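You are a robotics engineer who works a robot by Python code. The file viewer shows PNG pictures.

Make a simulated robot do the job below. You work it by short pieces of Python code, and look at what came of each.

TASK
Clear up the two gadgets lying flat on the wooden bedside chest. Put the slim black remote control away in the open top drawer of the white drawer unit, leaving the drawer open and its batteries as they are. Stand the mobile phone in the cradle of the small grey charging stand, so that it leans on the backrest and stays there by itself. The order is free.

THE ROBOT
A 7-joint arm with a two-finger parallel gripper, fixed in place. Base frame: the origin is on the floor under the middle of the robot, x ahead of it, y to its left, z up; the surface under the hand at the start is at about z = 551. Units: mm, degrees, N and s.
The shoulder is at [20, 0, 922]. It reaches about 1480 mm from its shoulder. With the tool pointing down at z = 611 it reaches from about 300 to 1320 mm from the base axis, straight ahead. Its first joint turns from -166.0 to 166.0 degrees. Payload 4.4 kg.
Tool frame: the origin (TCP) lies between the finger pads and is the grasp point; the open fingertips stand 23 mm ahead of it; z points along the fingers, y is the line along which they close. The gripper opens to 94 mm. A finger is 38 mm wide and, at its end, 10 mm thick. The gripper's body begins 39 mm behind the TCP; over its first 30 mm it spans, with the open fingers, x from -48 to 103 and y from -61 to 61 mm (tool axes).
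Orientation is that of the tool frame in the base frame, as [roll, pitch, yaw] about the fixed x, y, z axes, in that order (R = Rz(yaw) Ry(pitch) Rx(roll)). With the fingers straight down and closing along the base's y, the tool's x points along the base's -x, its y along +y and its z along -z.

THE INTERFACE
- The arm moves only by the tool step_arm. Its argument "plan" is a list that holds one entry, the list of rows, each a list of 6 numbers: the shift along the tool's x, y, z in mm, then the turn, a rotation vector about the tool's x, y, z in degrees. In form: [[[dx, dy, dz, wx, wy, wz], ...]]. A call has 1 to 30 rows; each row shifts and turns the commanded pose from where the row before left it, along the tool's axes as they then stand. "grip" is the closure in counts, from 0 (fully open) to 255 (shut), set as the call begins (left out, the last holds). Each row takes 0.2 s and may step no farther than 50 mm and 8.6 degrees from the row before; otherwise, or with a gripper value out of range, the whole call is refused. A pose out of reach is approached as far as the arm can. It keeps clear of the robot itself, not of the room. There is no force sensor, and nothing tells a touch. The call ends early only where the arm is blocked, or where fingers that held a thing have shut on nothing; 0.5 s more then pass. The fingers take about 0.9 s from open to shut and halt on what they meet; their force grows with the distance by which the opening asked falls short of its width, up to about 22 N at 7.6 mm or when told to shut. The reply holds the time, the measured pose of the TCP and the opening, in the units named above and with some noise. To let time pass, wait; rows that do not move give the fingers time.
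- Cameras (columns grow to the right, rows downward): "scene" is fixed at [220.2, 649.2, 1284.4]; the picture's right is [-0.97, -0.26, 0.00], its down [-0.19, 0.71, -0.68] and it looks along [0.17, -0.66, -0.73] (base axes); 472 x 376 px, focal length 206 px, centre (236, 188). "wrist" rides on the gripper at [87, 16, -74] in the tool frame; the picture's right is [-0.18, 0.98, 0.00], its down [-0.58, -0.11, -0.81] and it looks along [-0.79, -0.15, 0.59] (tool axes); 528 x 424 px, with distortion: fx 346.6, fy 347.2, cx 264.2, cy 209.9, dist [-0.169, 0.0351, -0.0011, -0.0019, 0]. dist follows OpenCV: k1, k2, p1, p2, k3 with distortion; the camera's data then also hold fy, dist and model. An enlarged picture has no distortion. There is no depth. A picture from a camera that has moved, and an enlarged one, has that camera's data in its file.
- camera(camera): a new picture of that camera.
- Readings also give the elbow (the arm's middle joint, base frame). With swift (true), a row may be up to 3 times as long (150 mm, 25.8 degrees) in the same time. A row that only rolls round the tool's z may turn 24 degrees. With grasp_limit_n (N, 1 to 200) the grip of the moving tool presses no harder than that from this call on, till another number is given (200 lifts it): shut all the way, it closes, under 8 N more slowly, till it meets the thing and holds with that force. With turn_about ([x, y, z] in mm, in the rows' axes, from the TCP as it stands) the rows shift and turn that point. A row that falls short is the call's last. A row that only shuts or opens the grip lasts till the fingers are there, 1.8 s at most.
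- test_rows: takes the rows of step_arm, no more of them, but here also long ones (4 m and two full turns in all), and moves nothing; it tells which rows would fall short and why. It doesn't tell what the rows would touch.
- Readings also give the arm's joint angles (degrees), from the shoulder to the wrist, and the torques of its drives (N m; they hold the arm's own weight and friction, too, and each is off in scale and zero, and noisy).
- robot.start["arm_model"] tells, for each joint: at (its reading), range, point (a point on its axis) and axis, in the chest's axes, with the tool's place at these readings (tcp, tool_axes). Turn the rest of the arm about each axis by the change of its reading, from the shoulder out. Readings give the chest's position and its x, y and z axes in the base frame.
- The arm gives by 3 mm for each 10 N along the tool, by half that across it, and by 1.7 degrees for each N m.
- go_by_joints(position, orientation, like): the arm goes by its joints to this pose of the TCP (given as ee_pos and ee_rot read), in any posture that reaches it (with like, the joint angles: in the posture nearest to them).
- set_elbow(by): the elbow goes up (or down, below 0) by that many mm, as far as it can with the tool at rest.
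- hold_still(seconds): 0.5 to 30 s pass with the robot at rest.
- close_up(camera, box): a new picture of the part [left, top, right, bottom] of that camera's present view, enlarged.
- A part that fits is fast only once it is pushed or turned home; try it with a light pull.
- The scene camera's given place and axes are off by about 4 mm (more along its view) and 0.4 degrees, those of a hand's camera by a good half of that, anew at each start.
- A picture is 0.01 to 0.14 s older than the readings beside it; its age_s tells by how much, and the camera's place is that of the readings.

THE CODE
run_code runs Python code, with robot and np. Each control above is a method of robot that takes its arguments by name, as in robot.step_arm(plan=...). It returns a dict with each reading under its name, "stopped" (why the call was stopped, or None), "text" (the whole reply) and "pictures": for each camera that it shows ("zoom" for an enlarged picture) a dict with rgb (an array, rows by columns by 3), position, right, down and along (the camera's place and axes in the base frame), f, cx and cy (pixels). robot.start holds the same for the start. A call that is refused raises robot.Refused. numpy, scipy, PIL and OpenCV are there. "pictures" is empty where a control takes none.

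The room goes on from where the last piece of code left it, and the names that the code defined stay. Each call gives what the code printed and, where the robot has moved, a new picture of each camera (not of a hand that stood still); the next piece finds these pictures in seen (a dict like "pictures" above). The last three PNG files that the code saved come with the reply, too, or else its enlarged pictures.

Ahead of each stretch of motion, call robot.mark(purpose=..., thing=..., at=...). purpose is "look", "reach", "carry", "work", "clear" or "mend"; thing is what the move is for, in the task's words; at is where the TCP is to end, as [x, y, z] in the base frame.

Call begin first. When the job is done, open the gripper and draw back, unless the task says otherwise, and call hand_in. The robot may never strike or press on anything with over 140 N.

Request:
begin()

```text
The code runs in /workdir/runs/start0.
time: 0.0
ee_pos: [836.0, -144.8, 825.8]
ee_rot: [-179.7, 0.0, -179.9]
grip_width: 93.9
joint angles: [10.1, 21.5, 21.8, 96.8, -0.1, 39.9, -10.0]
joint torques: [1.69, -50.82, -39.09, -21.35, -0.9, -0.48, 0.58]
elbow: [404.5, -69.1, 1452.9]
chest position: [0.0, -0.6, 923.0]
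chest axes: [[1.0, 0.0002, 0.0], [-0.0002, 1.0, 0.0], [0.0, 0.0, 1.0]]
at 0 s; pictures: scene, wrist
```

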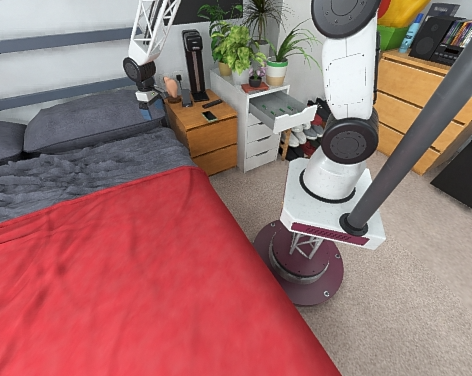

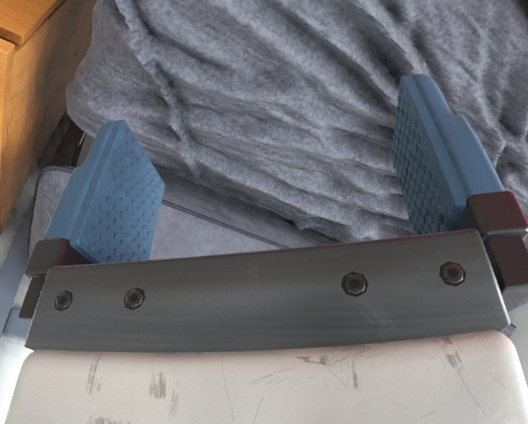

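```python
print(robot.start.keys())
print(robot.start['arm_model'])
print(robot.start['text'])
for k,v in robot.start['pictures'].items():
    print(k,{a:b for a,b in v.items() if a!='rgb'})
z1=robot.close_up(camera='scene',box=[160,65,240,135])
z2=robot.close_up(camera='scene',box=[235,75,325,145])
z3=robot.close_up(camera='scene',box=[130,20,330,190])
for z in (z1,z2,z3):
    print({a:b for a,b in z['pictures']['zoom'].items() if a!='rgb'}, z['pictures']['zoom']['rgb'].shape)
```

```text
dict_keys(['stopped', 'text', 'time', 'ee_pos', 'ee_rot', 'grip_width', 'joint angles', 'joint torques', 'elbow', 'chest position', 'chest axes', 'pictures', 'arm_model'])
{'at': [10.06, 21.48, 21.78, 96.82, -0.12, 39.92, -9.96], 'range': [[-164.0, 164.0], [-84.0, 118.0], [-26.0, 95.0], [2.0, 147.0], [-164.0, 164.0], [-115.0, 115.0], [-172.0, 172.0]], 'point': [[20.0, 0.0, -221.9], [20.0, 0.0, 0.0], [141.8, -21.6, 314.5], [405.0, -68.3, 527.2], [568.1, -97.2, 405.5], [836.3, -144.8, 80.1], [836.3, -144.9, 10.1]], 'axis': [[0.0, 0.0, -1.0], [0.1747, 0.9846, 0.0], [0.1747, 0.9846, 0.0], [0.1747, 0.9846, 0.0], [0.6319, -0.1121, -0.7669], [0.1731, 0.9849, -0.0013], [-0.0002, -0.0013, -1.0]], 'slides': [False, False, False, False, False, False, False], 'tcp': [836.2, -145.0, -96.9], 'tool_axes': [[-1.0, 0.0002, 0.0002], [0.0002, 1.0, -0.0013], [-0.0002, -0.0013, -1.0]]}
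time: 0.0
ee_pos: [836.0, -144.8, 825.8]
ee_rot: [-179.7, 0.0, -179.9]
grip_width: 93.9
joint angles: [10.1, 21.5, 21.8, 96.8, -0.1, 39.9, -10.0]
joint torques: [1.69, -50.82, -39.09, -21.35, -0.9, -0.48, 0.58]
elbow: [404.5, -69.1, 1452.9]
chest position: [0.0, -0.6, 923.0]
chest axes: [[1.0, 0.0002, 0.0], [-0.0002, 1.0, 0.0], [0.0, 0.0, 1.0]]
scene {'position': array([ 220.2,  649.2, 1284.4]), 'right': array([-0.9663, -0.2572,  0.    ]), 'down': array([-0.1889,  0.7096, -0.6788]), 'along': array([ 0.1746, -0.6559, -0.7343]), 'f': 206.5, 'cx': 236.0, 'cy': 188.0, 'age_s': 0.05}
wrist {'position': array([ 749.5, -128.3,  898.5]), 'right': array([1.839e-01, 9.829e-01, 3.000e-04]), 'down': array([ 0.5804, -0.1089,  0.807 ]), 'along': array([ 0.7933, -0.1482, -0.5906]), 'f': 346.6, 'cx': 264.2, 'cy': 209.9, 'fy': 347.2, 'dist': array([-0.169 ,  0.0351, -0.0011, -0.0019,  0.    ]), 'model': 'radial', 'age_s': 0.021}
{'position': array([ 220.2,  649.2, 1284.4]), 'right': array([-0.9663, -0.2572,  0.    ]), 'down': array([-0.1889,  0.7096, -0.6788]), 'along': array([ 0.1746, -0.6559, -0.7343]), 'f': 1109.2, 'cx': 429.4, 'cy': 660.7, 'age_s': 0.05} (376, 472, 3)
{'position': array([ 220.2,  649.2, 1284.4]), 'right': array([-0.9663, -0.2572,  0.    ]), 'down': array([-0.1889,  0.7096, -0.6788]), 'along': array([ 0.1746, -0.6559, -0.7343]), 'f': 1082.9, 'cx': 5.2, 'cy': 597.1, 'age_s': 0.05} (376, 472, 3)
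{'position': array([ 220.2,  649.2, 1284.4]), 'right': array([-0.9663, -0.2572,  0.    ]), 'down': array([-0.1889,  0.7096, -0.6788]), 'along': array([ 0.1746, -0.6559, -0.7343]), 'f': 456.7, 'cx': 249.3, 'cy': 371.6, 'age_s': 0.05} (376, 472, 3)
at 0 s; pictures: 002_zoom.png, 003_zoom.png, 004_zoom.png
```

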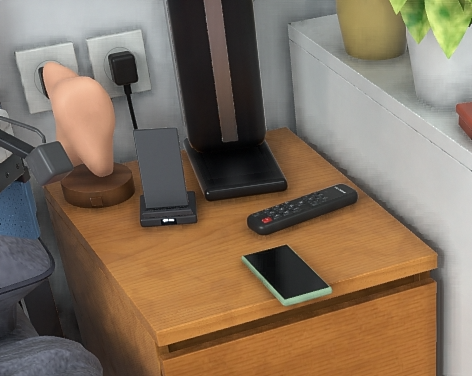

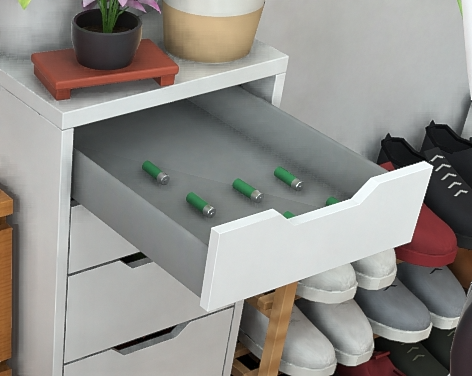

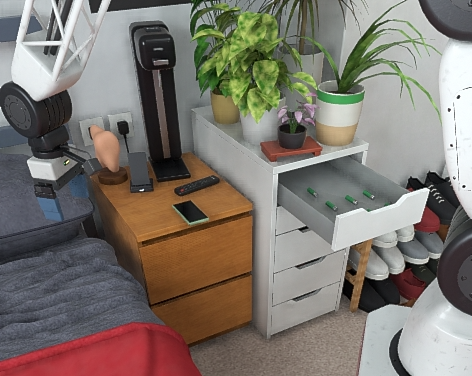

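```python
import cv2
from PIL import Image
from scipy.spatial.transform import Rotation as Rot
np.set_printoptions(precision=2,suppress=True)
def ray(p,u,v):
    if 'dist' in p and p.get('dist') is not None:
        K=np.array([[p['f'],0,p['cx']],[0,p.get('fy',p['f']),p['cy']],[0,0,1]])
        q=cv2.undistortPointsIter(np.array([[[u,v]]],float),K,np.array(p['dist'],float),None,None,(3,50,1e-9))[0,0]
        x,y=q
    else:
        x=(u-p['cx'])/p['f'];y=(v-p['cy'])/p.get('fy',p['f'])
    d=x*np.array(p['right'])+y*np.array(p['down'])+np.array(p['along'])
    return np.array(p['position'],float),d/np.linalg.norm(d)
def onz(p,u,v,z):
    o,d=ray(p,u,v);return o+d*(z-o[2])/d[2]
def proj(p,X):
    X=np.atleast_2d(X)-np.array(p['position'])
    c=np.stack([X@np.array(p['right']),X@np.array(p['down']),X@np.array(p['along'])],1)
    K=np.array([[p['f'],0,p['cx']],[0,p.get('fy',p['f']),p['cy']],[0,0,1]])
    d=np.array(p['dist'],float) if p.get('dist') is not None else np.zeros(5)
    return cv2.projectPoints(c.astype(float),np.zeros(3),np.zeros(3),K,d)[0][:,0]
def tri(obs):
    A=np.zeros((3,3));b=np.zeros(3)
    for p,u,v in obs:
        o,d=ray(p,u,v);M=np.eye(3)-np.outer(d,d);A+=M;b+=M@o
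    X=np.linalg.solve(A,b)
    res=[]
    for p,u,v in obs:
        o,d=ray(p,u,v);res.append(np.linalg.norm(np.cross(X-o,d)))
    return X,np.array(res)
def zoom(cam,box):
    return robot.close_up(camera=cam,box=[float(b) for b in box])['pictures']['zoom']
def show(p,name,s=2,grid=50,pts=None,gamma=1.0):
    a=p['rgb']
    if gamma!=1: a=(255*(a/255.)**gamma).astype(np.uint8)
    a=cv2.resize(np.ascontiguousarray(a),None,fx=s,fy=s,interpolation=cv2.INTER_CUBIC)
    if grid:
        for x in range(0,p['rgb'].shape[1],grid):
            for y in range(0,p['rgb'].shape[0],grid):
                cv2.drawMarker(a,(int((x+.5)*s),int((y+.5)*s)),(0,255,255),cv2.MARKER_CROSS,6,1)
            cv2.putText(a,str(x),(int(x*s)+2,12),0,0.4,(255,255,0),1)
        for y in range(0,p['rgb'].shape[0],grid):
            cv2.putText(a,str(y),(2,int(y*s)+12),0,0.4,(255,255,0),1)
    if pts is not None:
        for q in proj(p,pts):
            if np.all(np.abs(q)<1e4): cv2.circle(a,(int((q[0]+.5)*s),int((q[1]+.5)*s)),3,(255,0,255),1)
    Image.fromarray(a).save(name)
S=robot.start['pictures']['scene']
Z1,Z2,Z3=[z['pictures']['zoom'] for z in (z1,z2,z3)]
# heights from the floor
for nm,fl,tp in [('chest right',(253,322),(253,206)),('white left',(267,339),(275,167))]:
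    F=onz(Z3,*fl,0);o,d=ray(Z3,*tp)
    t=((F-o)[:2]@d[:2])/(d[:2]@d[:2]);print(nm,F,o+t*d)
for z in (500,550):
  print(z)
  for nm,uv in dict(fl=(158,333),fr=(437,256),br=(288,128),ph1=(241,256),ph2=(287,244),ph3=(331,288),ph4=(284,300),r1=(253,222),r2=(352,191),st1=(140,227),st2=(197,223)).items():
    print(nm,onz(Z1,*uv,z))
Za=zoom('scene',[170,82,210,114]);show(Za,'a.png')
Zb=zoom('scene',[192,92,232,124]);show(Zb,'b.png')
Zc=zoom('scene',[190,120,290,200]);show(Zc,'c.png')
```

```text
chest right [ 584.35 -780.      0.  ] [ 587.36 -779.22  522.55]
white left [ 502.3  -692.64    0.  ] [ 498.5  -693.43  699.95]
500
fl [ 906.27 -530.3   500.  ]
fr [ 602.06 -828.2   500.  ]
br [  966.56 -1202.58   500.  ]
ph1 [ 877.29 -754.94  500.  ]
ph2 [ 825.11 -806.48  500.  ]
ph3 [ 721.93 -701.24  500.  ]
ph4 [ 774.17 -653.56  500.  ]
r1 [ 898.78 -858.97  500.  ]
r2 [ 785.46 -998.11  500.  ]
st1 [1057.61 -799.95  500.  ]
st2 [ 979.65 -834.08  500.  ]
550
fl [ 862.53 -455.12  550.  ]
fr [ 577.72 -734.03  550.  ]
br [  918.99 -1084.54   550.  ]
ph1 [ 835.4  -665.44  550.  ]
ph2 [ 786.55 -713.69  550.  ]
ph3 [ 689.95 -615.16  550.  ]
ph4 [ 738.86 -570.51  550.  ]
r1 [ 855.53 -762.84  550.  ]
r2 [ 749.43 -893.11  550.  ]
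st1 [1004.23 -707.57  550.  ]
st2 [ 931.24 -739.53  550.  ]
at 0 s; pictures: a.png, b.png, c.png
```

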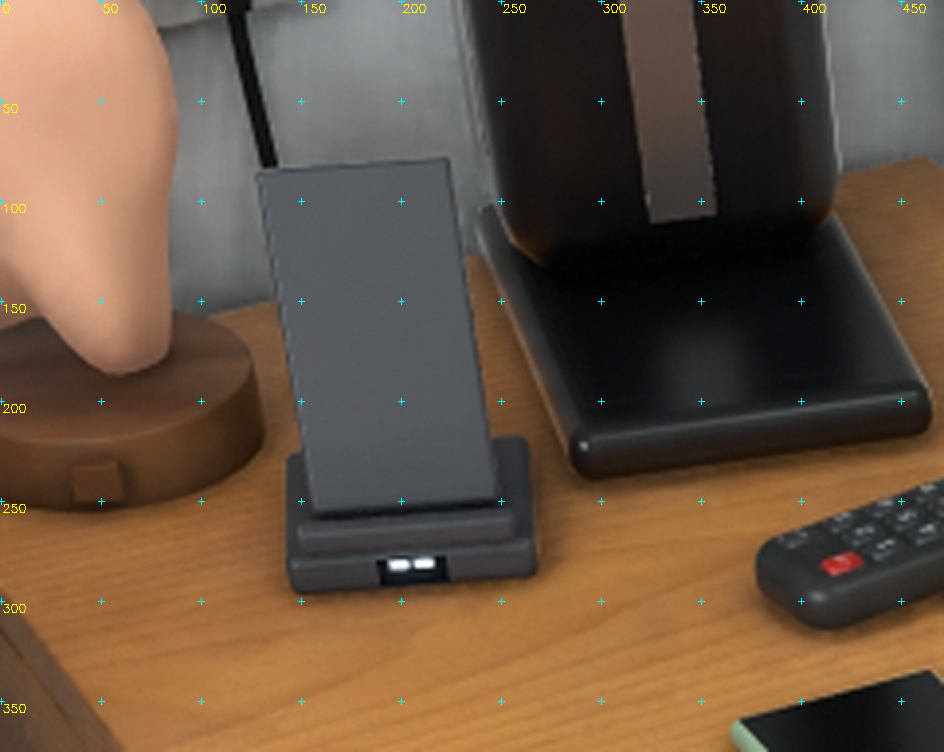

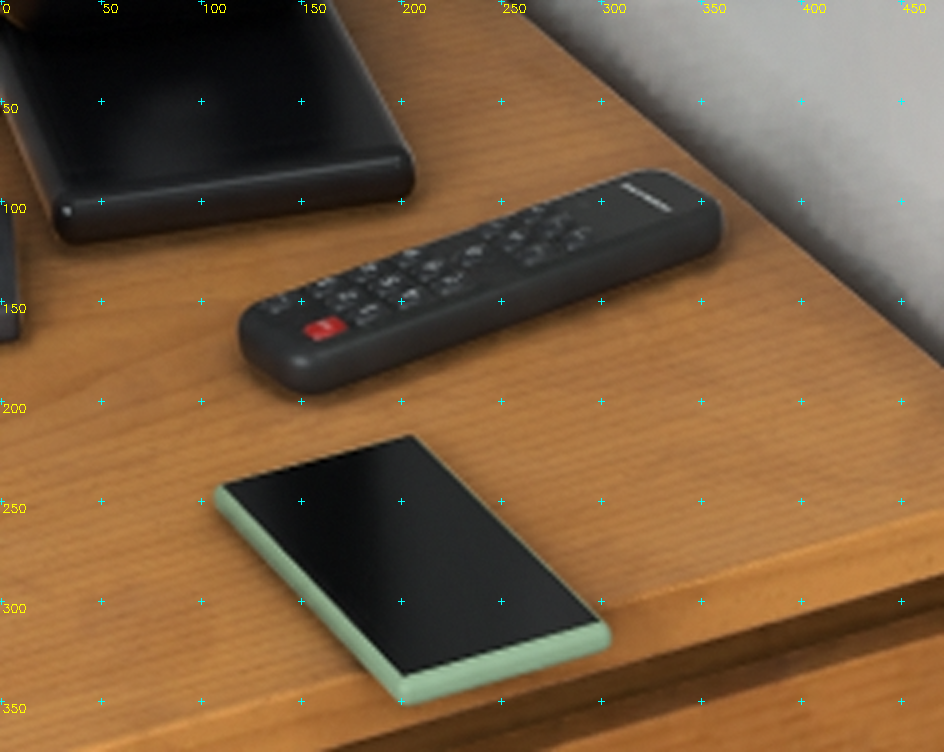

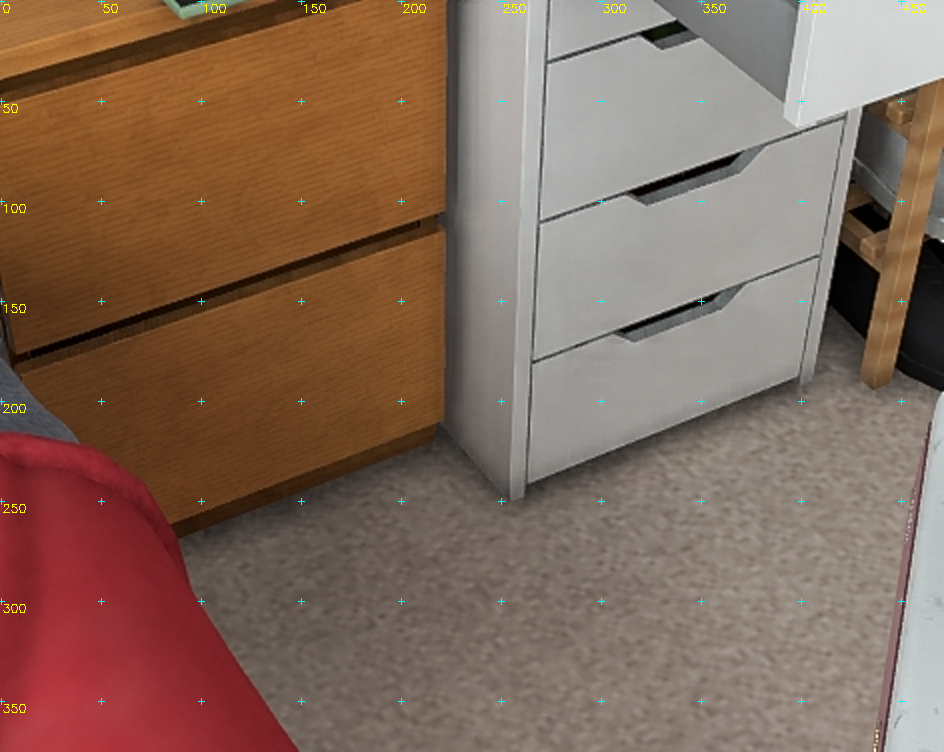

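```python
Zg=zoom('scene',[118,72,184,125]);show(Zg,'a.png',gamma=0.8)
Zd=zoom('scene',[244,80,322,142]);show(Zd,'b.png')
Ze=zoom('scene',[160,15,280,111]);show(Ze,'c.png',gamma=0.8)
W0=robot.start['pictures']['wrist']
```

```text
at 0 s; pictures: a.png, b.png, c.png
```

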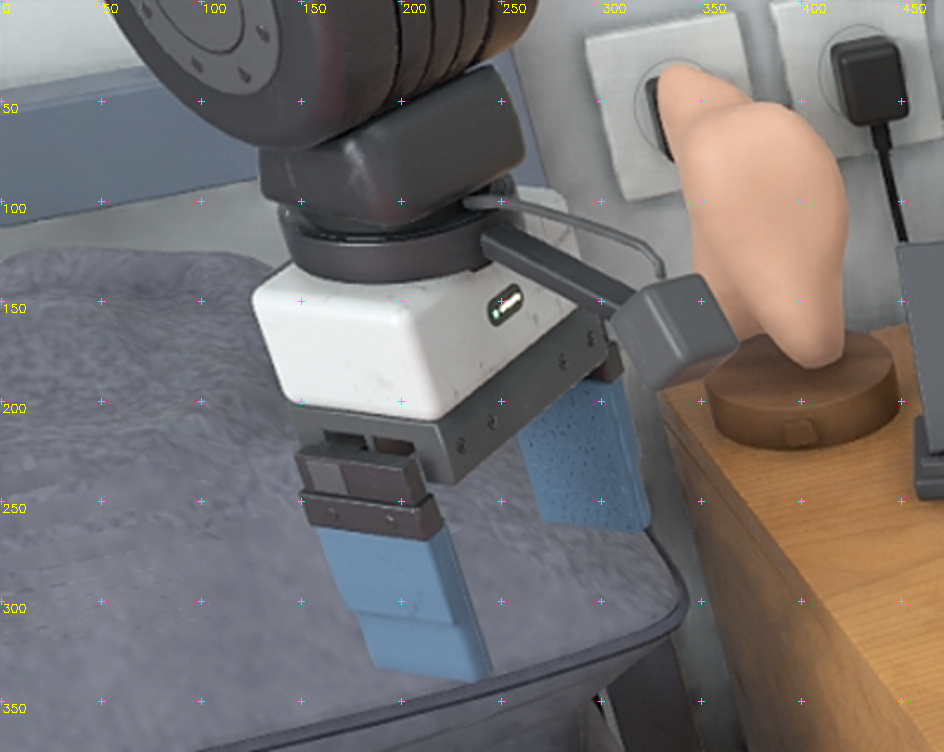

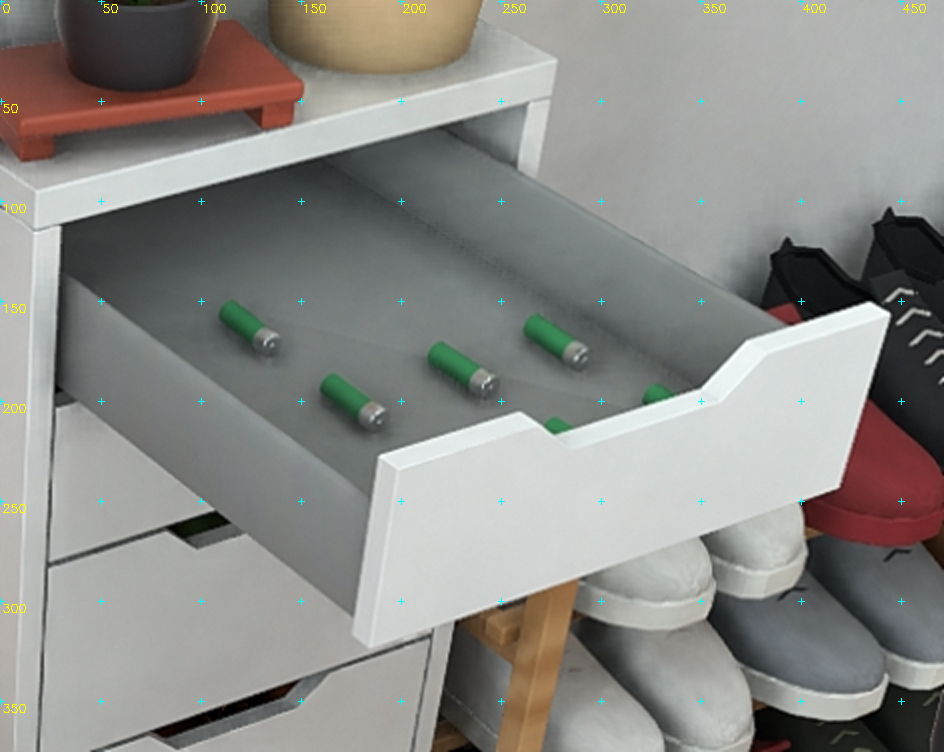

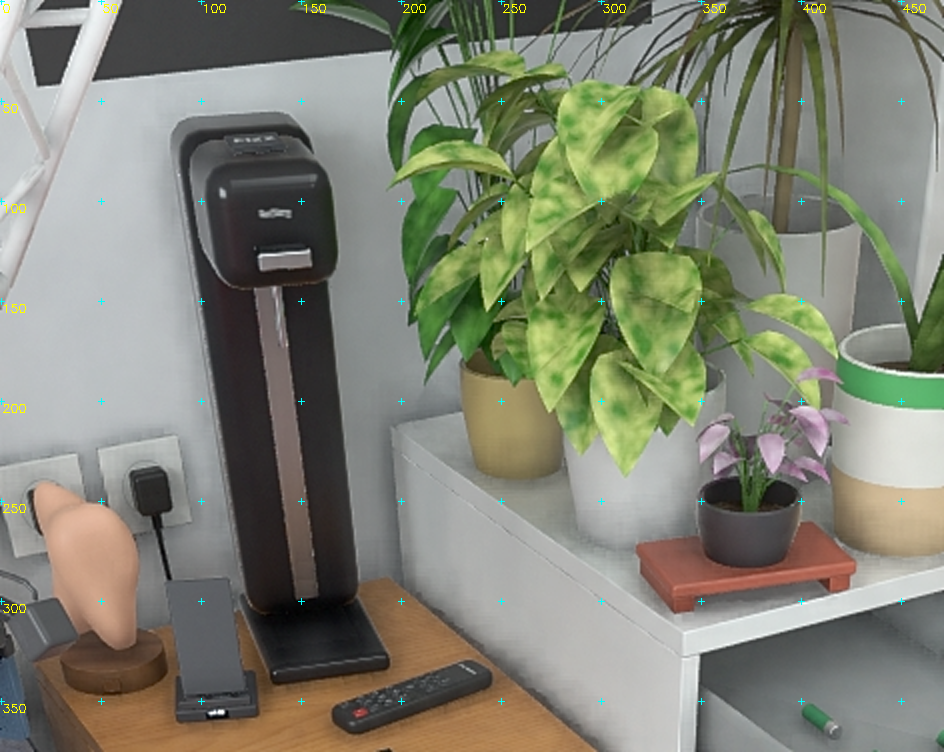

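```python
FL=onz(Z1,158,333,550);FR=onz(Z1,437,256,550)
U=(FL-FR)/np.linalg.norm(FL-FR);Wd=np.array([U[1],-U[0],0]);print(U,Wd)
def F(X): X=np.array(X);return np.array([(X-FR)@U,(X-FR)@Wd,X[2]])
def B(u,w,z): X=FR+u*U+w*Wd;return np.array([X[0],X[1],z])
def h(x,y): return ((x+.5)/2-.5,(y+.5)/2-.5)
def onplane(p,u,v,P,n):
    o,d=ray(p,u,v);return o+d*((np.array(P)-o)@n)/(d@n)
for nm,p,xy,z in [('unit top L',Zd,(35,192),700),('unit top R',Zd,(556,60),700),('unit back L',Ze,(392,427),700),
  ('front top L in',Zd,(380,456),678),('front top R in',Zd,(872,303),678),('front top L out',Zd,(394,469),678),
  ('bat1a',Zd,(228,310),590),('bat1b',Zd,(270,345),590),('bat2a',Zd,(329,385),590),('bat2b',Zd,(377,418),590),('bat3a',Zd,(436,351),590),('bat3b',Zd,(487,385),590),('bat4a',Zd,(532,324),590),('bat4b',Zd,(580,356),590),('bat5a',Zd,(553,428),590),('bat6a',Zd,(652,394),590),
  ('ph1',Zb,(222,486),559),('ph2',Zb,(410,435),559),('ph3',Zb,(600,620),559),('ph4',Zb,(405,676),559),
  ('rem a',Zb,(275,335),568),('rem b',Zb,(690,186),568),('soda fl',Zb,(65,243),550),('soda fr',Zb,(413,195),550),
  ('stand fl',Za,(292,593),550),('stand fr',Za,(537,575),550),('lamp front',Za,(100,510),550),('white pot',Ze,(620,547),700)]:
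    X=onz(p,*h(*xy),z);print(nm,X,F(X))
X=onz(Zd,*h(394,469),678)
print('front bottom',F(onplane(Zd,*h(370,646),X,Wd)))
X0=onz(Zd,*h(35,192),700)
for nm,xy in [('side top',(68,277)),('side bottom',(58,385)),('top under',(60,228))]: print(nm,F(onplane(Zd,*h(*xy),X0,Wd)))
am=robot.start['arm_model'];CH=np.array(robot.start['chest position'])
def fk(q,pts=False):
    T=np.eye(4);P=[]
    for i in range(7):
        a=np.array(am['axis'][i]);p=np.array(am['point'][i])
        P.append(T[:3,:3]@p+T[:3,3]+CH)
        R=Rot.from_rotvec(a/np.linalg.norm(a)*np.radians(q[i]-am['at'][i])).as_matrix()
        M=np.eye(4);M[:3,:3]=R;M[:3,3]=p-R@p;T=T@M
    p=T[:3,:3]@np.array(am['tcp'])+T[:3,3]+CH;R=T[:3,:3]@np.array(am['tool_axes']).T
    return (p,R,np.array(P)) if pts else (p,R)
from scipy.optimize import least_squares
rng=np.array(am['range'])
def ik(p,R,q0):
    q0=np.array(q0,float)
    def f(q):
        a,b=fk(q);return np.r_[a-p,300*Rot.from_matrix(b@R.T).as_rotvec(),0.01*(q-q0)]
    s=least_squares(f,np.clip(q0,rng[:,0]+.1,rng[:,1]-.1),bounds=(rng[:,0],rng[:,1]));return s.x,np.linalg.norm(s.fun[:6])
def Rxz(x,z):
    z=np.array(z,float);z/=np.linalg.norm(z);x=np.array(x,float);x=x-z*(x@z);x/=np.linalg.norm(x);return np.stack([x,np.cross(z,x),z],1)
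dn=np.array([0,0,-1.]);up=-dn
q0=am['at']
print('remote',ik(np.array([790,-810,575]),Rxz([.63,.78,0],dn),q0))
print('drawer x=U',ik(B(-200,-250,610),Rxz(U,dn),q0))
print('drawer x=-W',ik(B(-100,-250,610),Rxz(-Wd,dn),q0))
bk=np.array([.4,-.916,0])
for al in (0,15,30,45):
    a=np.radians(al);th=np.radians(20+al)
    print(al,'phone',ik(np.array([760,-630,575]),Rxz(-Wd,dn*np.cos(a)-Wd*np.sin(a)),q0))
    q,e=ik(np.array([975,-745,640]),Rxz(dn,bk*np.cos(th)+dn*np.sin(th)),q0);print('   stand',q,e,fk(q,1)[2][3:].round().tolist())
```

```text
[0.71 0.7  0.  ] [ 0.7  -0.71  0.  ]
unit top L [ 502.44 -687.9   700.  ] [-21.51 -85.62 700.  ]
unit top R [ 244.96 -943.88  700.  ] [-384.57  -82.88  700.  ]
unit back L [  908.84 -1098.57   700.  ] [-18.48 492.14 700.  ]
front top L in [ 286.36 -492.8   678.  ] [ -39.39 -376.2   678.  ]
front top R in [  57.44 -719.36  678.  ] [-361.47 -374.49  678.  ]
front top L out [ 278.24 -482.14  678.  ] [ -37.73 -389.5   678.  ]
bat1a [ 407.11 -809.19  590.  ] [-174.48  -65.66  590.  ]
bat1b [ 375.61 -771.61  590.  ] [-170.7  -114.56  590.  ]
bat2a [ 335.01 -732.09  590.  ] [-172.05 -171.19  590.  ]
bat2b [ 303.24 -700.71  590.  ] [-172.8  -215.84  590.  ]
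bat3a [ 280.44 -789.24  590.  ] [-251.03 -168.54  590.  ]
bat3b [ 247.28 -755.44  590.  ] [-251.07 -215.89  590.  ]
bat4a [ 229.23 -837.92  590.  ] [-321.68 -169.59  590.  ]
bat4b [ 198.44 -804.7   590.  ] [-320.43 -214.87  590.  ]
bat5a [ 206.3  -714.72  590.  ] [-251.86 -273.66  590.  ]
bat6a [ 155.02 -768.99  590.  ] [-326.47 -270.76  590.  ]
ph1 [ 824.97 -650.09  559.  ] [235.39 113.02 559.  ]
ph2 [ 780.34 -695.78  559.  ] [171.53 114.44 559.  ]
ph3 [ 687.01 -602.53  559.  ] [170.09 -17.48 559.  ]
ph4 [ 731.69 -557.24  559.  ] [233.7  -18.58 559.  ]
rem a [ 837.37 -730.5   568.  ] [187.99 179.15 568.  ]
rem b [ 742.51 -865.71  568.  ] [ 25.61 209.38 568.  ]
soda fl [ 944.53 -809.14  550.  ] [209.52 310.31 550.  ]
soda fr [ 844.39 -873.04  550.  ] [ 93.27 285.9  550.  ]
stand fl [1003.13 -708.66  550.  ] [321.7  279.52 550.  ]
stand fr [ 931.61 -740.6   550.  ] [248.25 252.3  550.  ]
lamp front [1089.63 -746.3   550.  ] [357.17 366.94 550.  ]
white pot [ 598.76 -851.48  700.  ] [-67.14  98.64 700.  ]
front bottom [ -40.09 -389.5   580.15]
side top [-45.59 -85.62 647.56]
side bottom [-42.35 -85.62 584.59]
top under [-38.73 -85.62 676.65]
remote (array([46.43, 59.79, 13.3 , 60.27, -0.  , 46.65, 82.49]), np.float64(0.0028738786921587863))
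drawer x=U (array([ 70.96,  27.61,  31.38, 100.61,  -0.  ,  20.4 ,  64.64]), np.float64(0.004173911202491199))
drawer x=-W (array([ 63.51,  25.37,  32.83, 103.72,  -0.01,  18.08, -17.91]), np.float64(0.0011127649786053454))
0 phone (array([40.39, 46.41, 21.56, 77.39, -0.  , 34.64,  5.21]), np.float64(0.0006540467899978573))
   stand [ 33.68  58.96  14.65  66.23  52.97 -39.53 -33.24] 0.0034605402735280733 [[542.0, -349.0, 1146.0], [681.0, -441.0, 1025.0], [908.0, -593.0, 701.0], [935.0, -653.0, 677.0]]
15 phone (array([40.62, 51.09, 18.17, 73.  ,  1.62, 52.7 ,  3.83]), np.float64(0.0009802549213788678))
   stand [ 34.29  61.08   6.86  69.49  74.26 -26.91 -52.65] 0.00704855076309438 [[538.0, -354.0, 1168.0], [680.0, -450.0, 1054.0], [917.0, -612.0, 742.0], [940.0, -665.0, 701.0]]
30 phone (array([40.82, 56.37, 15.1 , 68.07,  2.53, 70.39,  3.29]), np.float64(0.0015360810372545062))
   stand [ 35.15  46.81  41.77  38.63 -50.16  25.74  72.14] 0.0067973449558806605 [[499.0, -338.0, 1114.0], [653.0, -446.0, 1032.0], [929.0, -641.0, 776.0], [947.0, -682.0, 722.0]]
45 phone (array([40.98, 62.02, 12.34, 62.96,  3.27, 87.59,  3.13]), np.float64(0.0021169073157505224))
   stand [ 36.16  58.02  16.01  54.19 -23.64  32.06  48.21] 0.0031382694923273403 [[525.0, -369.0, 1148.0], [676.0, -480.0, 1063.0], [945.0, -677.0, 800.0], [957.0, -704.0, 737.0]]
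at 0 s; pictures: none, as the robot has not moved
```

```python
from scipy.interpolate import CubicSpline, PchipInterpolator
from scipy.spatial.transform import Slerp, RotationSpline
def pose(r): return np.array(r['ee_pos'],float),Rot.from_euler('xyz',r['ee_rot'],degrees=True).as_matrix()
cmd=(np.array([836.1,-145.0,825.9]),Rxz([-1,0,0],dn)); last=robot.start
def path(wps,v=40,w=7,start=None,ease=True):
    st=start or cmd
    P=np.array([st[0]]+[a for a,b in wps]);Rs=Rot.from_matrix(np.array([st[1]]+[b for a,b in wps]))
    d=[max(np.linalg.norm(P[i+1]-P[i])/v,np.degrees((Rs[i].inv()*Rs[i+1]).magnitude())/w,1e-3) for i in range(len(P)-1)]
    t=np.r_[0,np.cumsum(d)]
    sp=PchipInterpolator(t,P);rv=PchipInterpolator(t,(Rs[0].inv()*Rs).as_rotvec())
    tt=np.linspace(0,t[-1],600);pp=sp(tt);rr=Rs[0]*Rot.from_rotvec(rv(tt))
    c=np.r_[0,np.cumsum(np.maximum(np.linalg.norm(np.diff(pp,axis=0),axis=1)/v,np.degrees((rr[:-1].inv()*rr[1:]).magnitude())/w)+1e-9)]
    n=1
    while True:
        wt=np.array([min(1,(i+1)/3,(n-i)/3) if ease else 1 for i in range(n)])
        if wt.sum()>=c[-1]-1e-6:break
        n+=1
    ts=np.interp(np.cumsum(wt)/wt.sum()*c[-1],c,tt)
    return [(sp(x),(Rs[0]*Rot.from_rotvec(rv(x))).as_matrix()) for x in ts]
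def torows(ps,start=None):
    p,R=start or cmd;rows=[]
    for a,b in ps:
        rows.append([round(float(x),4) for x in np.r_[R.T@(a-p),np.degrees(Rot.from_matrix(R.T@b).as_rotvec())]]);p,R=a,b
    return rows
def rep(r):
    p,R=pose(r)
    print('t',r['time'],'pos',p,'F',F(p),'err',p-cmd[0],np.degrees(Rot.from_matrix(R@cmd[1].T).as_rotvec()),'grip',r['grip_width'],'stopped',r['stopped']);print('  q',r['joint angles'],'tau',r['joint torques'])
def go(wps,v=40,w=7,ease=True,**kw):
    global cmd,last
    ps=path(wps,v,w,ease=ease)
    for i in range(0,len(ps),30):
        seg=ps[i:i+30]
        last=robot.step_arm(plan=[torows(seg)],**kw)
        if last['stopped']:
            print(last['text']);cmd=pose(last);break
        cmd=seg[-1]
    rep(last);return last
def Rdown(az): # az: where the tool's -x (the camera's view) points
    a=np.radians(az);return Rxz([-np.cos(a),-np.sin(a),0],dn)
def camat(p,R):
    c=dict(W0);p0,R0=pose(robot.start)
    c['position']=p+R@R0.T@(W0['position']-p0)
    for k in ('right','down','along'):c[k]=R@R0.T@W0[k]
    return c
pts=np.array([B(235,113,559),B(171,114,559),B(170,-18,559),B(234,-18,559),B(188,179,568),B(25,209,568),B(322,280,550),B(248,252,550),[1025,-770,670],[965,-797,670]])
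for i,(p,az) in enumerate([([822,-500,770],-70),([820,-520,760],-78),([820,-480,760],-64)]):
    show(camat(np.array(p,float),Rdown(az)),'abc'[i]+'.png',s=1,grid=0,pts=pts)
    print(proj(camat(np.array(p,float),Rdown(az)),pts).round().tolist())
```

```text
[[242.0, 125.0], [198.0, 151.0], [101.0, 70.0], [146.0, 29.0], [245.0, 182.0], [171.0, 234.0], [377.0, 174.0], [316.0, 184.0], [390.0, 282.0], [337.0, 289.0]]
[[264.0, 117.0], [222.0, 150.0], [113.0, 76.0], [152.0, 26.0], [274.0, 178.0], [204.0, 239.0], [414.0, 157.0], [350.0, 173.0], [439.0, 272.0], [382.0, 283.0]]
[[225.0, 143.0], [179.0, 165.0], [88.0, 81.0], [137.0, 46.0], [223.0, 197.0], [145.0, 241.0], [351.0, 197.0], [292.0, 202.0], [357.0, 301.0], [307.0, 305.0]]
at 0 s; pictures: a.png, b.png, c.png
```

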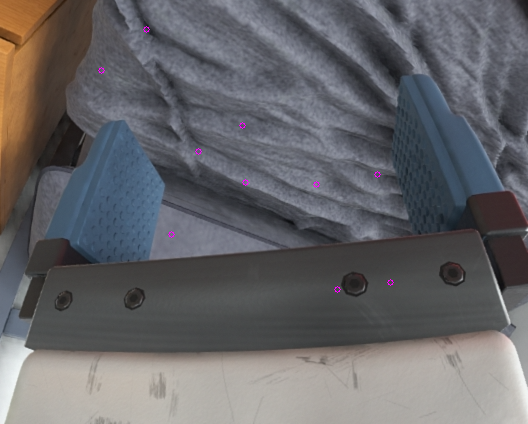

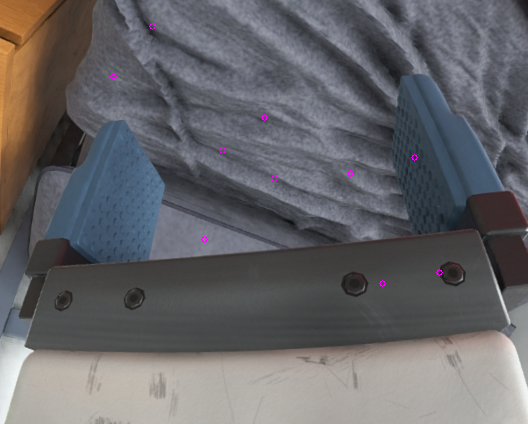

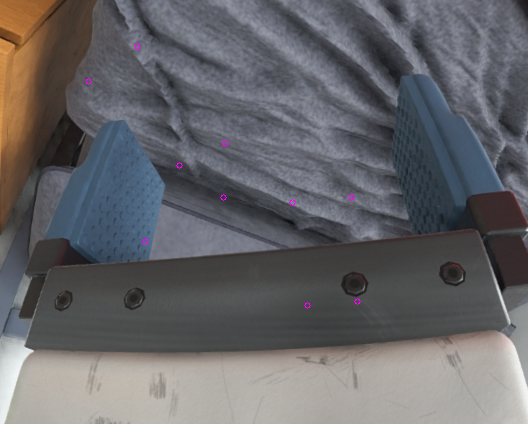

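```python
wp=(np.array([820,-540,795.]),Rdown(-72))
print(proj(camat(*wp),pts).round().tolist())
robot.mark(purpose='reach',thing='black remote control',at=[792,-795,576])
r=go([wp],v=45,w=8)
W1=robot.camera(camera='wrist')['pictures']['wrist'];show(W1,'a.png',pts=pts)
```

```text
[[253.0, 79.0], [208.0, 111.0], [108.0, 23.0], [154.0, -25.0], [257.0, 144.0], [181.0, 207.0], [393.0, 135.0], [330.0, 147.0], [411.0, 246.0], [356.0, 255.0]]
t 2.7 pos [ 818.6 -541.3  796.4] F [306.95  30.84 796.4 ] err [-1.4 -1.3  1.4] [ 0.1   0.03 -0.2 ] grip 93.9 stopped None
  q [34.1, 33.2, 19.4, 81.5, 0.0, 46.0, 38.1] tau [0.01, -61.56, -41.02, -23.52, -0.79, -0.44, 0.35]
at 3 s; pictures: scene, wrist, a.png
```

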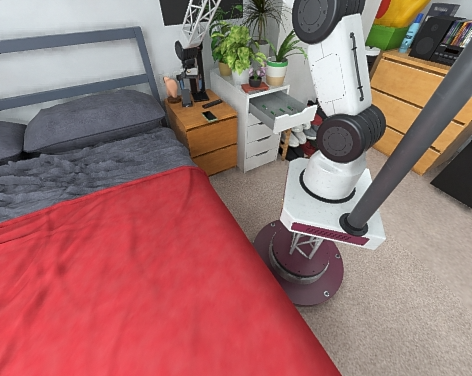

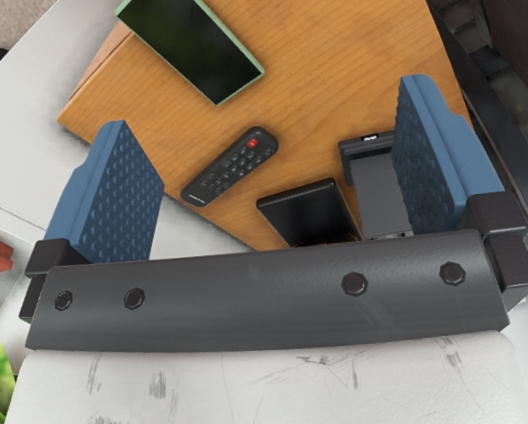

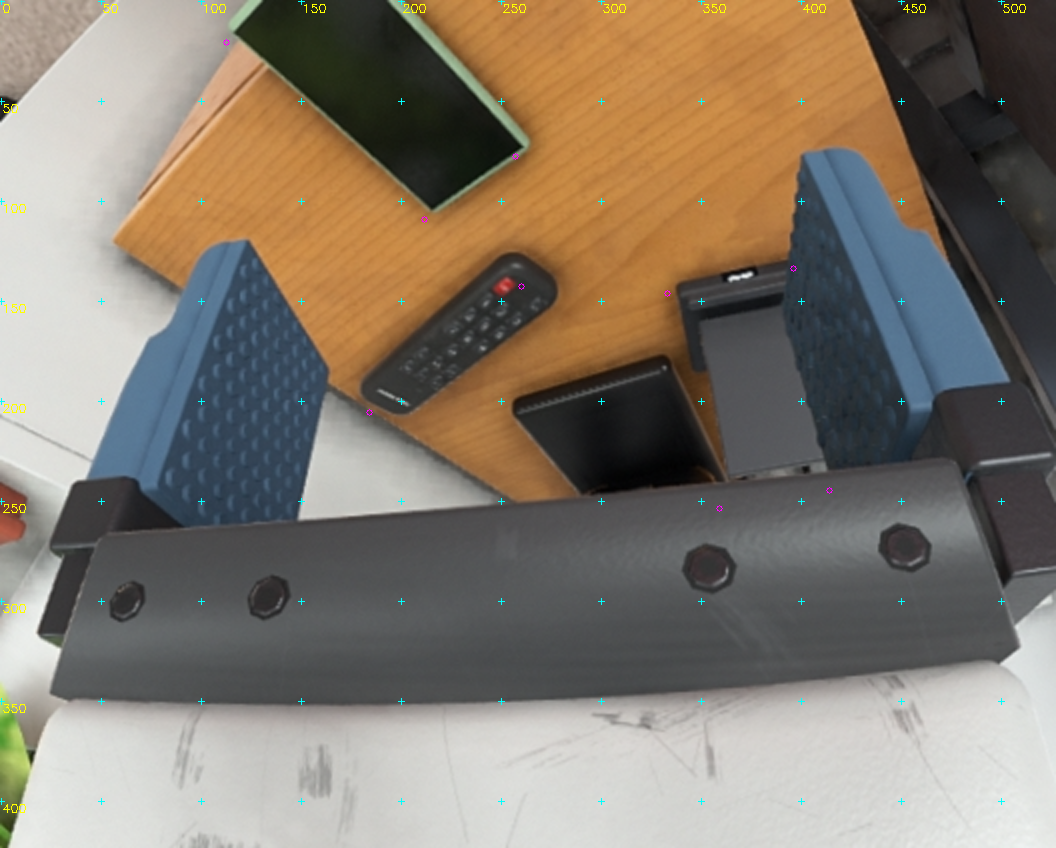

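```python
W1s=zoom('wrist',[310,120,460,245]);show(W1s,'a.png',gamma=0.6,grid=0)
W1p=zoom('wrist',[105,0,275,115]);show(W1p,'b.png',gamma=0.6,grid=0)
W1r=zoom('wrist',[170,115,295,215]);show(W1r,'c.png',gamma=0.7,grid=0)
for p in (W1,W1s,W1p,W1r):print({a:b for a,b in p.items() if a!='rgb'})
```

```text
{'position': array([ 807.6, -454.3,  870.1]), 'right': array([ 0.99,  0.12, -0.  ]), 'down': array([ 0.07, -0.59,  0.81]), 'along': array([ 0.1 , -0.8 , -0.59]), 'f': 346.6, 'cx': 264.2, 'cy': 209.9, 'fy': 347.2, 'dist': array([-0.17,  0.04, -0.  , -0.  ,  0.  ]), 'model': 'radial', 'age_s': 0.046}
{'position': array([ 807.6, -454.3,  870.1]), 'right': array([ 0.99,  0.12, -0.  ]), 'down': array([ 0.07, -0.59,  0.81]), 'along': array([ 0.1 , -0.8 , -0.59]), 'f': 1100.6, 'cx': -144.0, 'cy': 305.9, 'age_s': 0.046}
{'position': array([ 807.6, -454.3,  870.1]), 'right': array([ 0.99,  0.12, -0.  ]), 'down': array([ 0.07, -0.59,  0.81]), 'along': array([ 0.1 , -0.8 , -0.59]), 'f': 974.1, 'cx': 494.7, 'cy': 673.3, 'age_s': 0.046}
{'position': array([ 807.6, -454.3,  870.1]), 'right': array([ 0.99,  0.12, -0.  ]), 'down': array([ 0.07, -0.59,  0.81]), 'along': array([ 0.1 , -0.8 , -0.59]), 'f': 1433.4, 'cx': 398.5, 'cy': 402.3, 'age_s': 0.046}
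at 3 s; pictures: a.png, b.png, c.png
```

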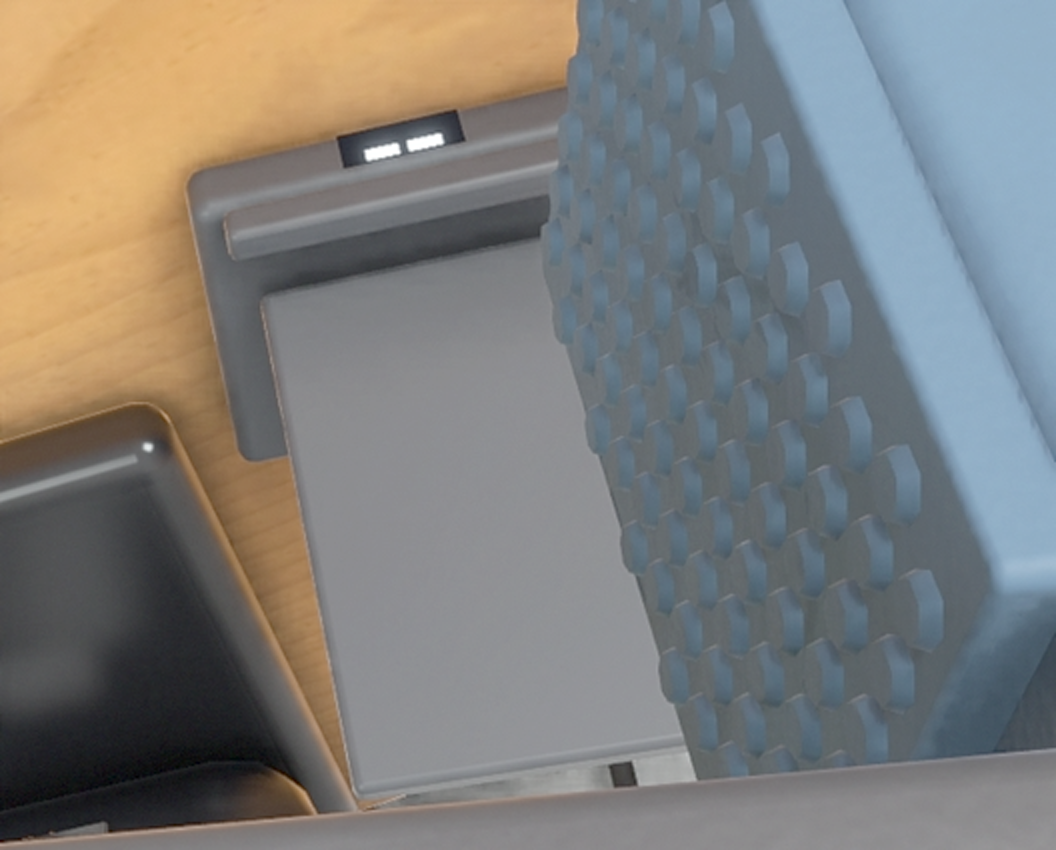

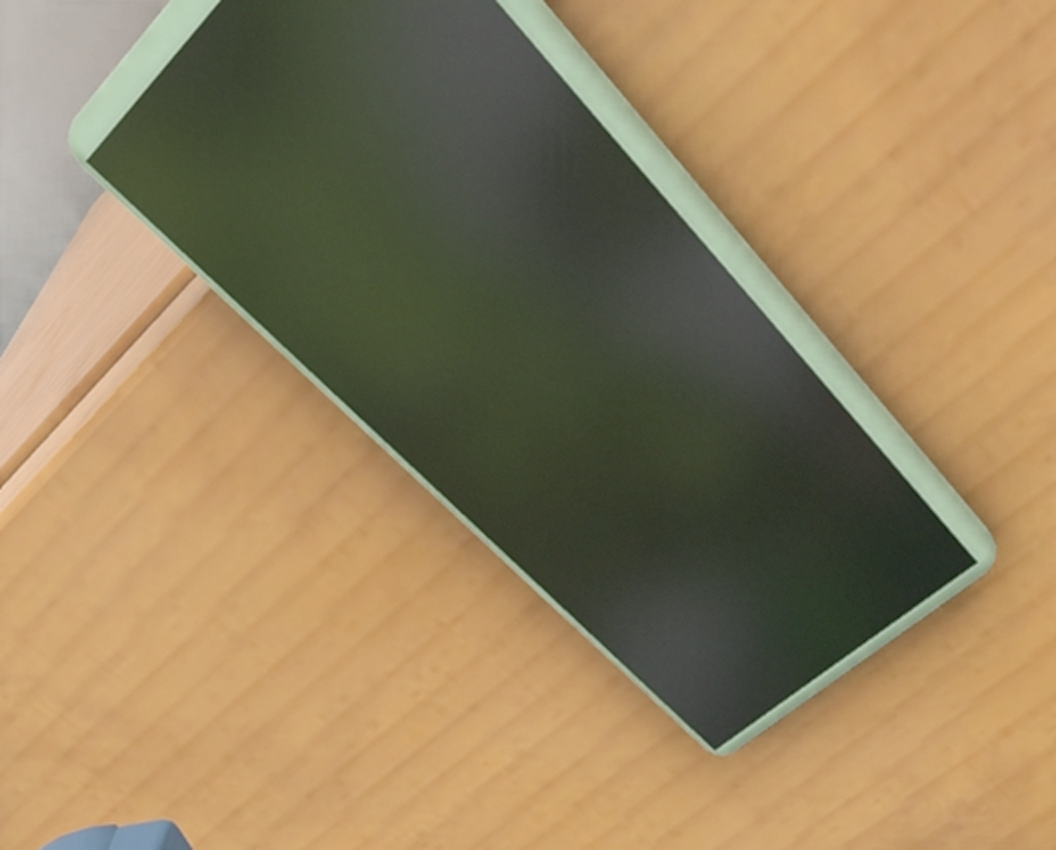

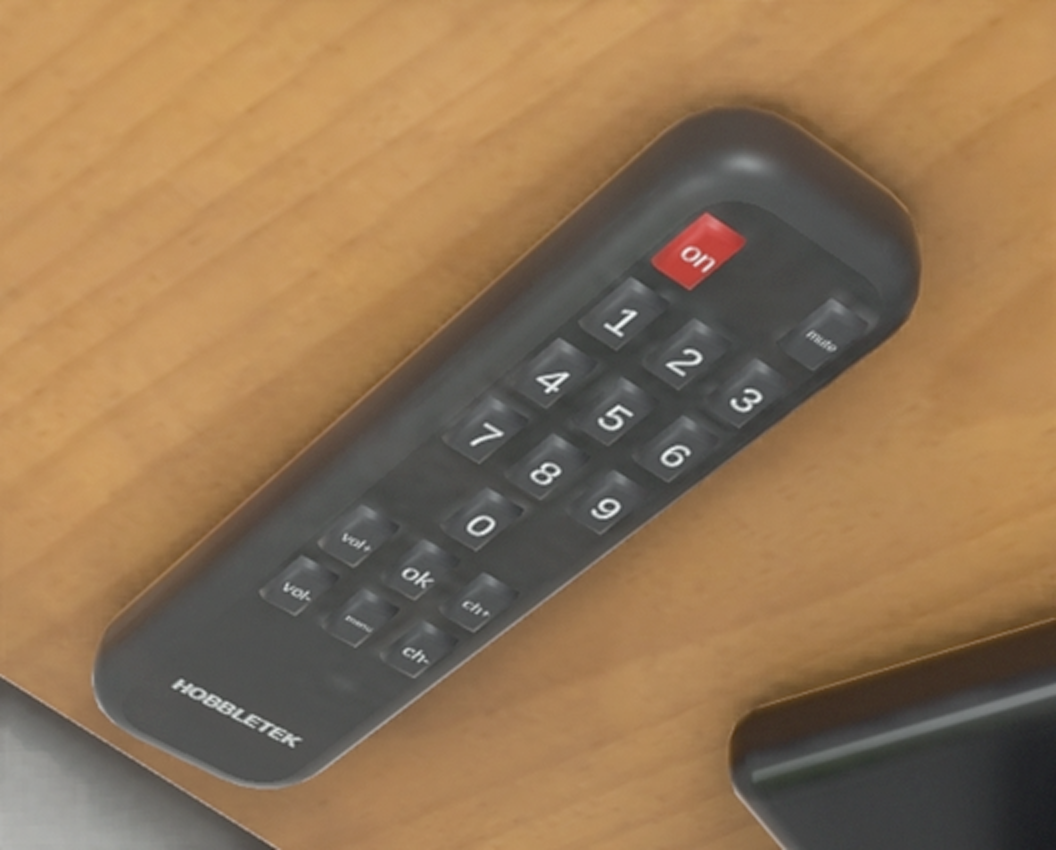

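```python
OB={'ph1':[(Zb,222,486),(W1p,978,562)],'ph2':[(Zb,410,435),(W1p,716,750)],'ph3':[(Zb,600,620),(W1p,86,161)],
'on':[(Zb,326,326),(W1r,698,258)],'logo':[(Zb,646,198),(W1r,237,713)],
'led':[(Za,411,565),(W1s,404,147)],'btR':[(Za,448,161),(W1s,358,785)],'bbR':[(Za,497,499),(W1s,268,300)],
'FR':[(Z1,874.5,512.5),(W1,113,241)]}
for k,v in OB.items():
    X,e=tri([(p,*h(x,y)) for p,x,y in v]);print(k,X,F(X),e)
for z in (550,559,570):
    print(z,[ (k,onz(OB[k][1][0],*h(*OB[k][1][1:]),z).round(1).tolist()) for k in ('ph1','ph2','ph3','on','logo','FR')])
p,R=pose(last)
fing=np.array([[x,y,23] for x in (-19,19) for y in (-47,47,-57,57)])
show(W1,'a.png',pts=p+fing@R.T,grid=0)
Zg1=zoom('scene',[166,70,216,110]);show(Zg1,'b.png',pts=p+fing@R.T,grid=0);P1=(p,R)
p,R=pose(robot.start);show(Zg,'c.png',pts=p+fing@R.T,grid=0)
```

```text
ph1 [ 826.77 -647.19  558.95] [238.7  112.21 558.95] [2.99 2.99]
ph2 [ 782.1  -693.39  558.04] [174.46 113.96 558.04] [2.97 2.97]
ph3 [ 688.37 -599.91  558.34] [172.9  -18.4  558.34] [2.67 2.67]
on [ 826.07 -738.25  566.72] [174.49 176.78 566.72] [3.29 3.29]
logo [ 757.73 -858.86  562.41] [ 41.27 215.14 562.41] [3.08 3.08]
led [ 963.59 -710.84  563.23] [291.92 253.41 563.23] [3.15 3.15]
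btR [ 956.47 -765.94  667.33] [248.28 287.8  667.33] [3.52 3.52]
bbR [ 948.45 -746.27  570.08] [256.32 268.14 570.08] [3.59 3.59]
FR [ 581.08 -743.1   543.36] [ -3.94   8.83 543.36] [1.8 1.8]
550 [('ph1', [829.8, -650.6, 550.0]), ('ph2', [783.7, -696.8, 550.0]), ('ph3', [687.5, -601.7, 550.0]), ('on', [829.4, -750.6, 550.0]), ('logo', [757.5, -870.5, 550.0]), ('FR', [587.4, -735.2, 550.0])]
559 [('ph1', [829.1, -645.1, 559.0]), ('ph2', [784.4, -690.0, 559.0]), ('ph3', [690.9, -597.5, 559.0]), ('on', [828.8, -742.2, 559.0]), ('logo', [758.9, -858.8, 559.0]), ('FR', [593.5, -727.3, 559.0])]
570 [('ph1', [828.4, -638.3, 570.0]), ('ph2', [785.2, -681.7, 570.0]), ('ph3', [695.0, -592.5, 570.0]), ('on', [828.1, -732.1, 570.0]), ('logo', [760.7, -844.5, 570.0]), ('FR', [601.1, -717.6, 570.0])]
at 3 s; pictures: a.png, b.png, c.png
```

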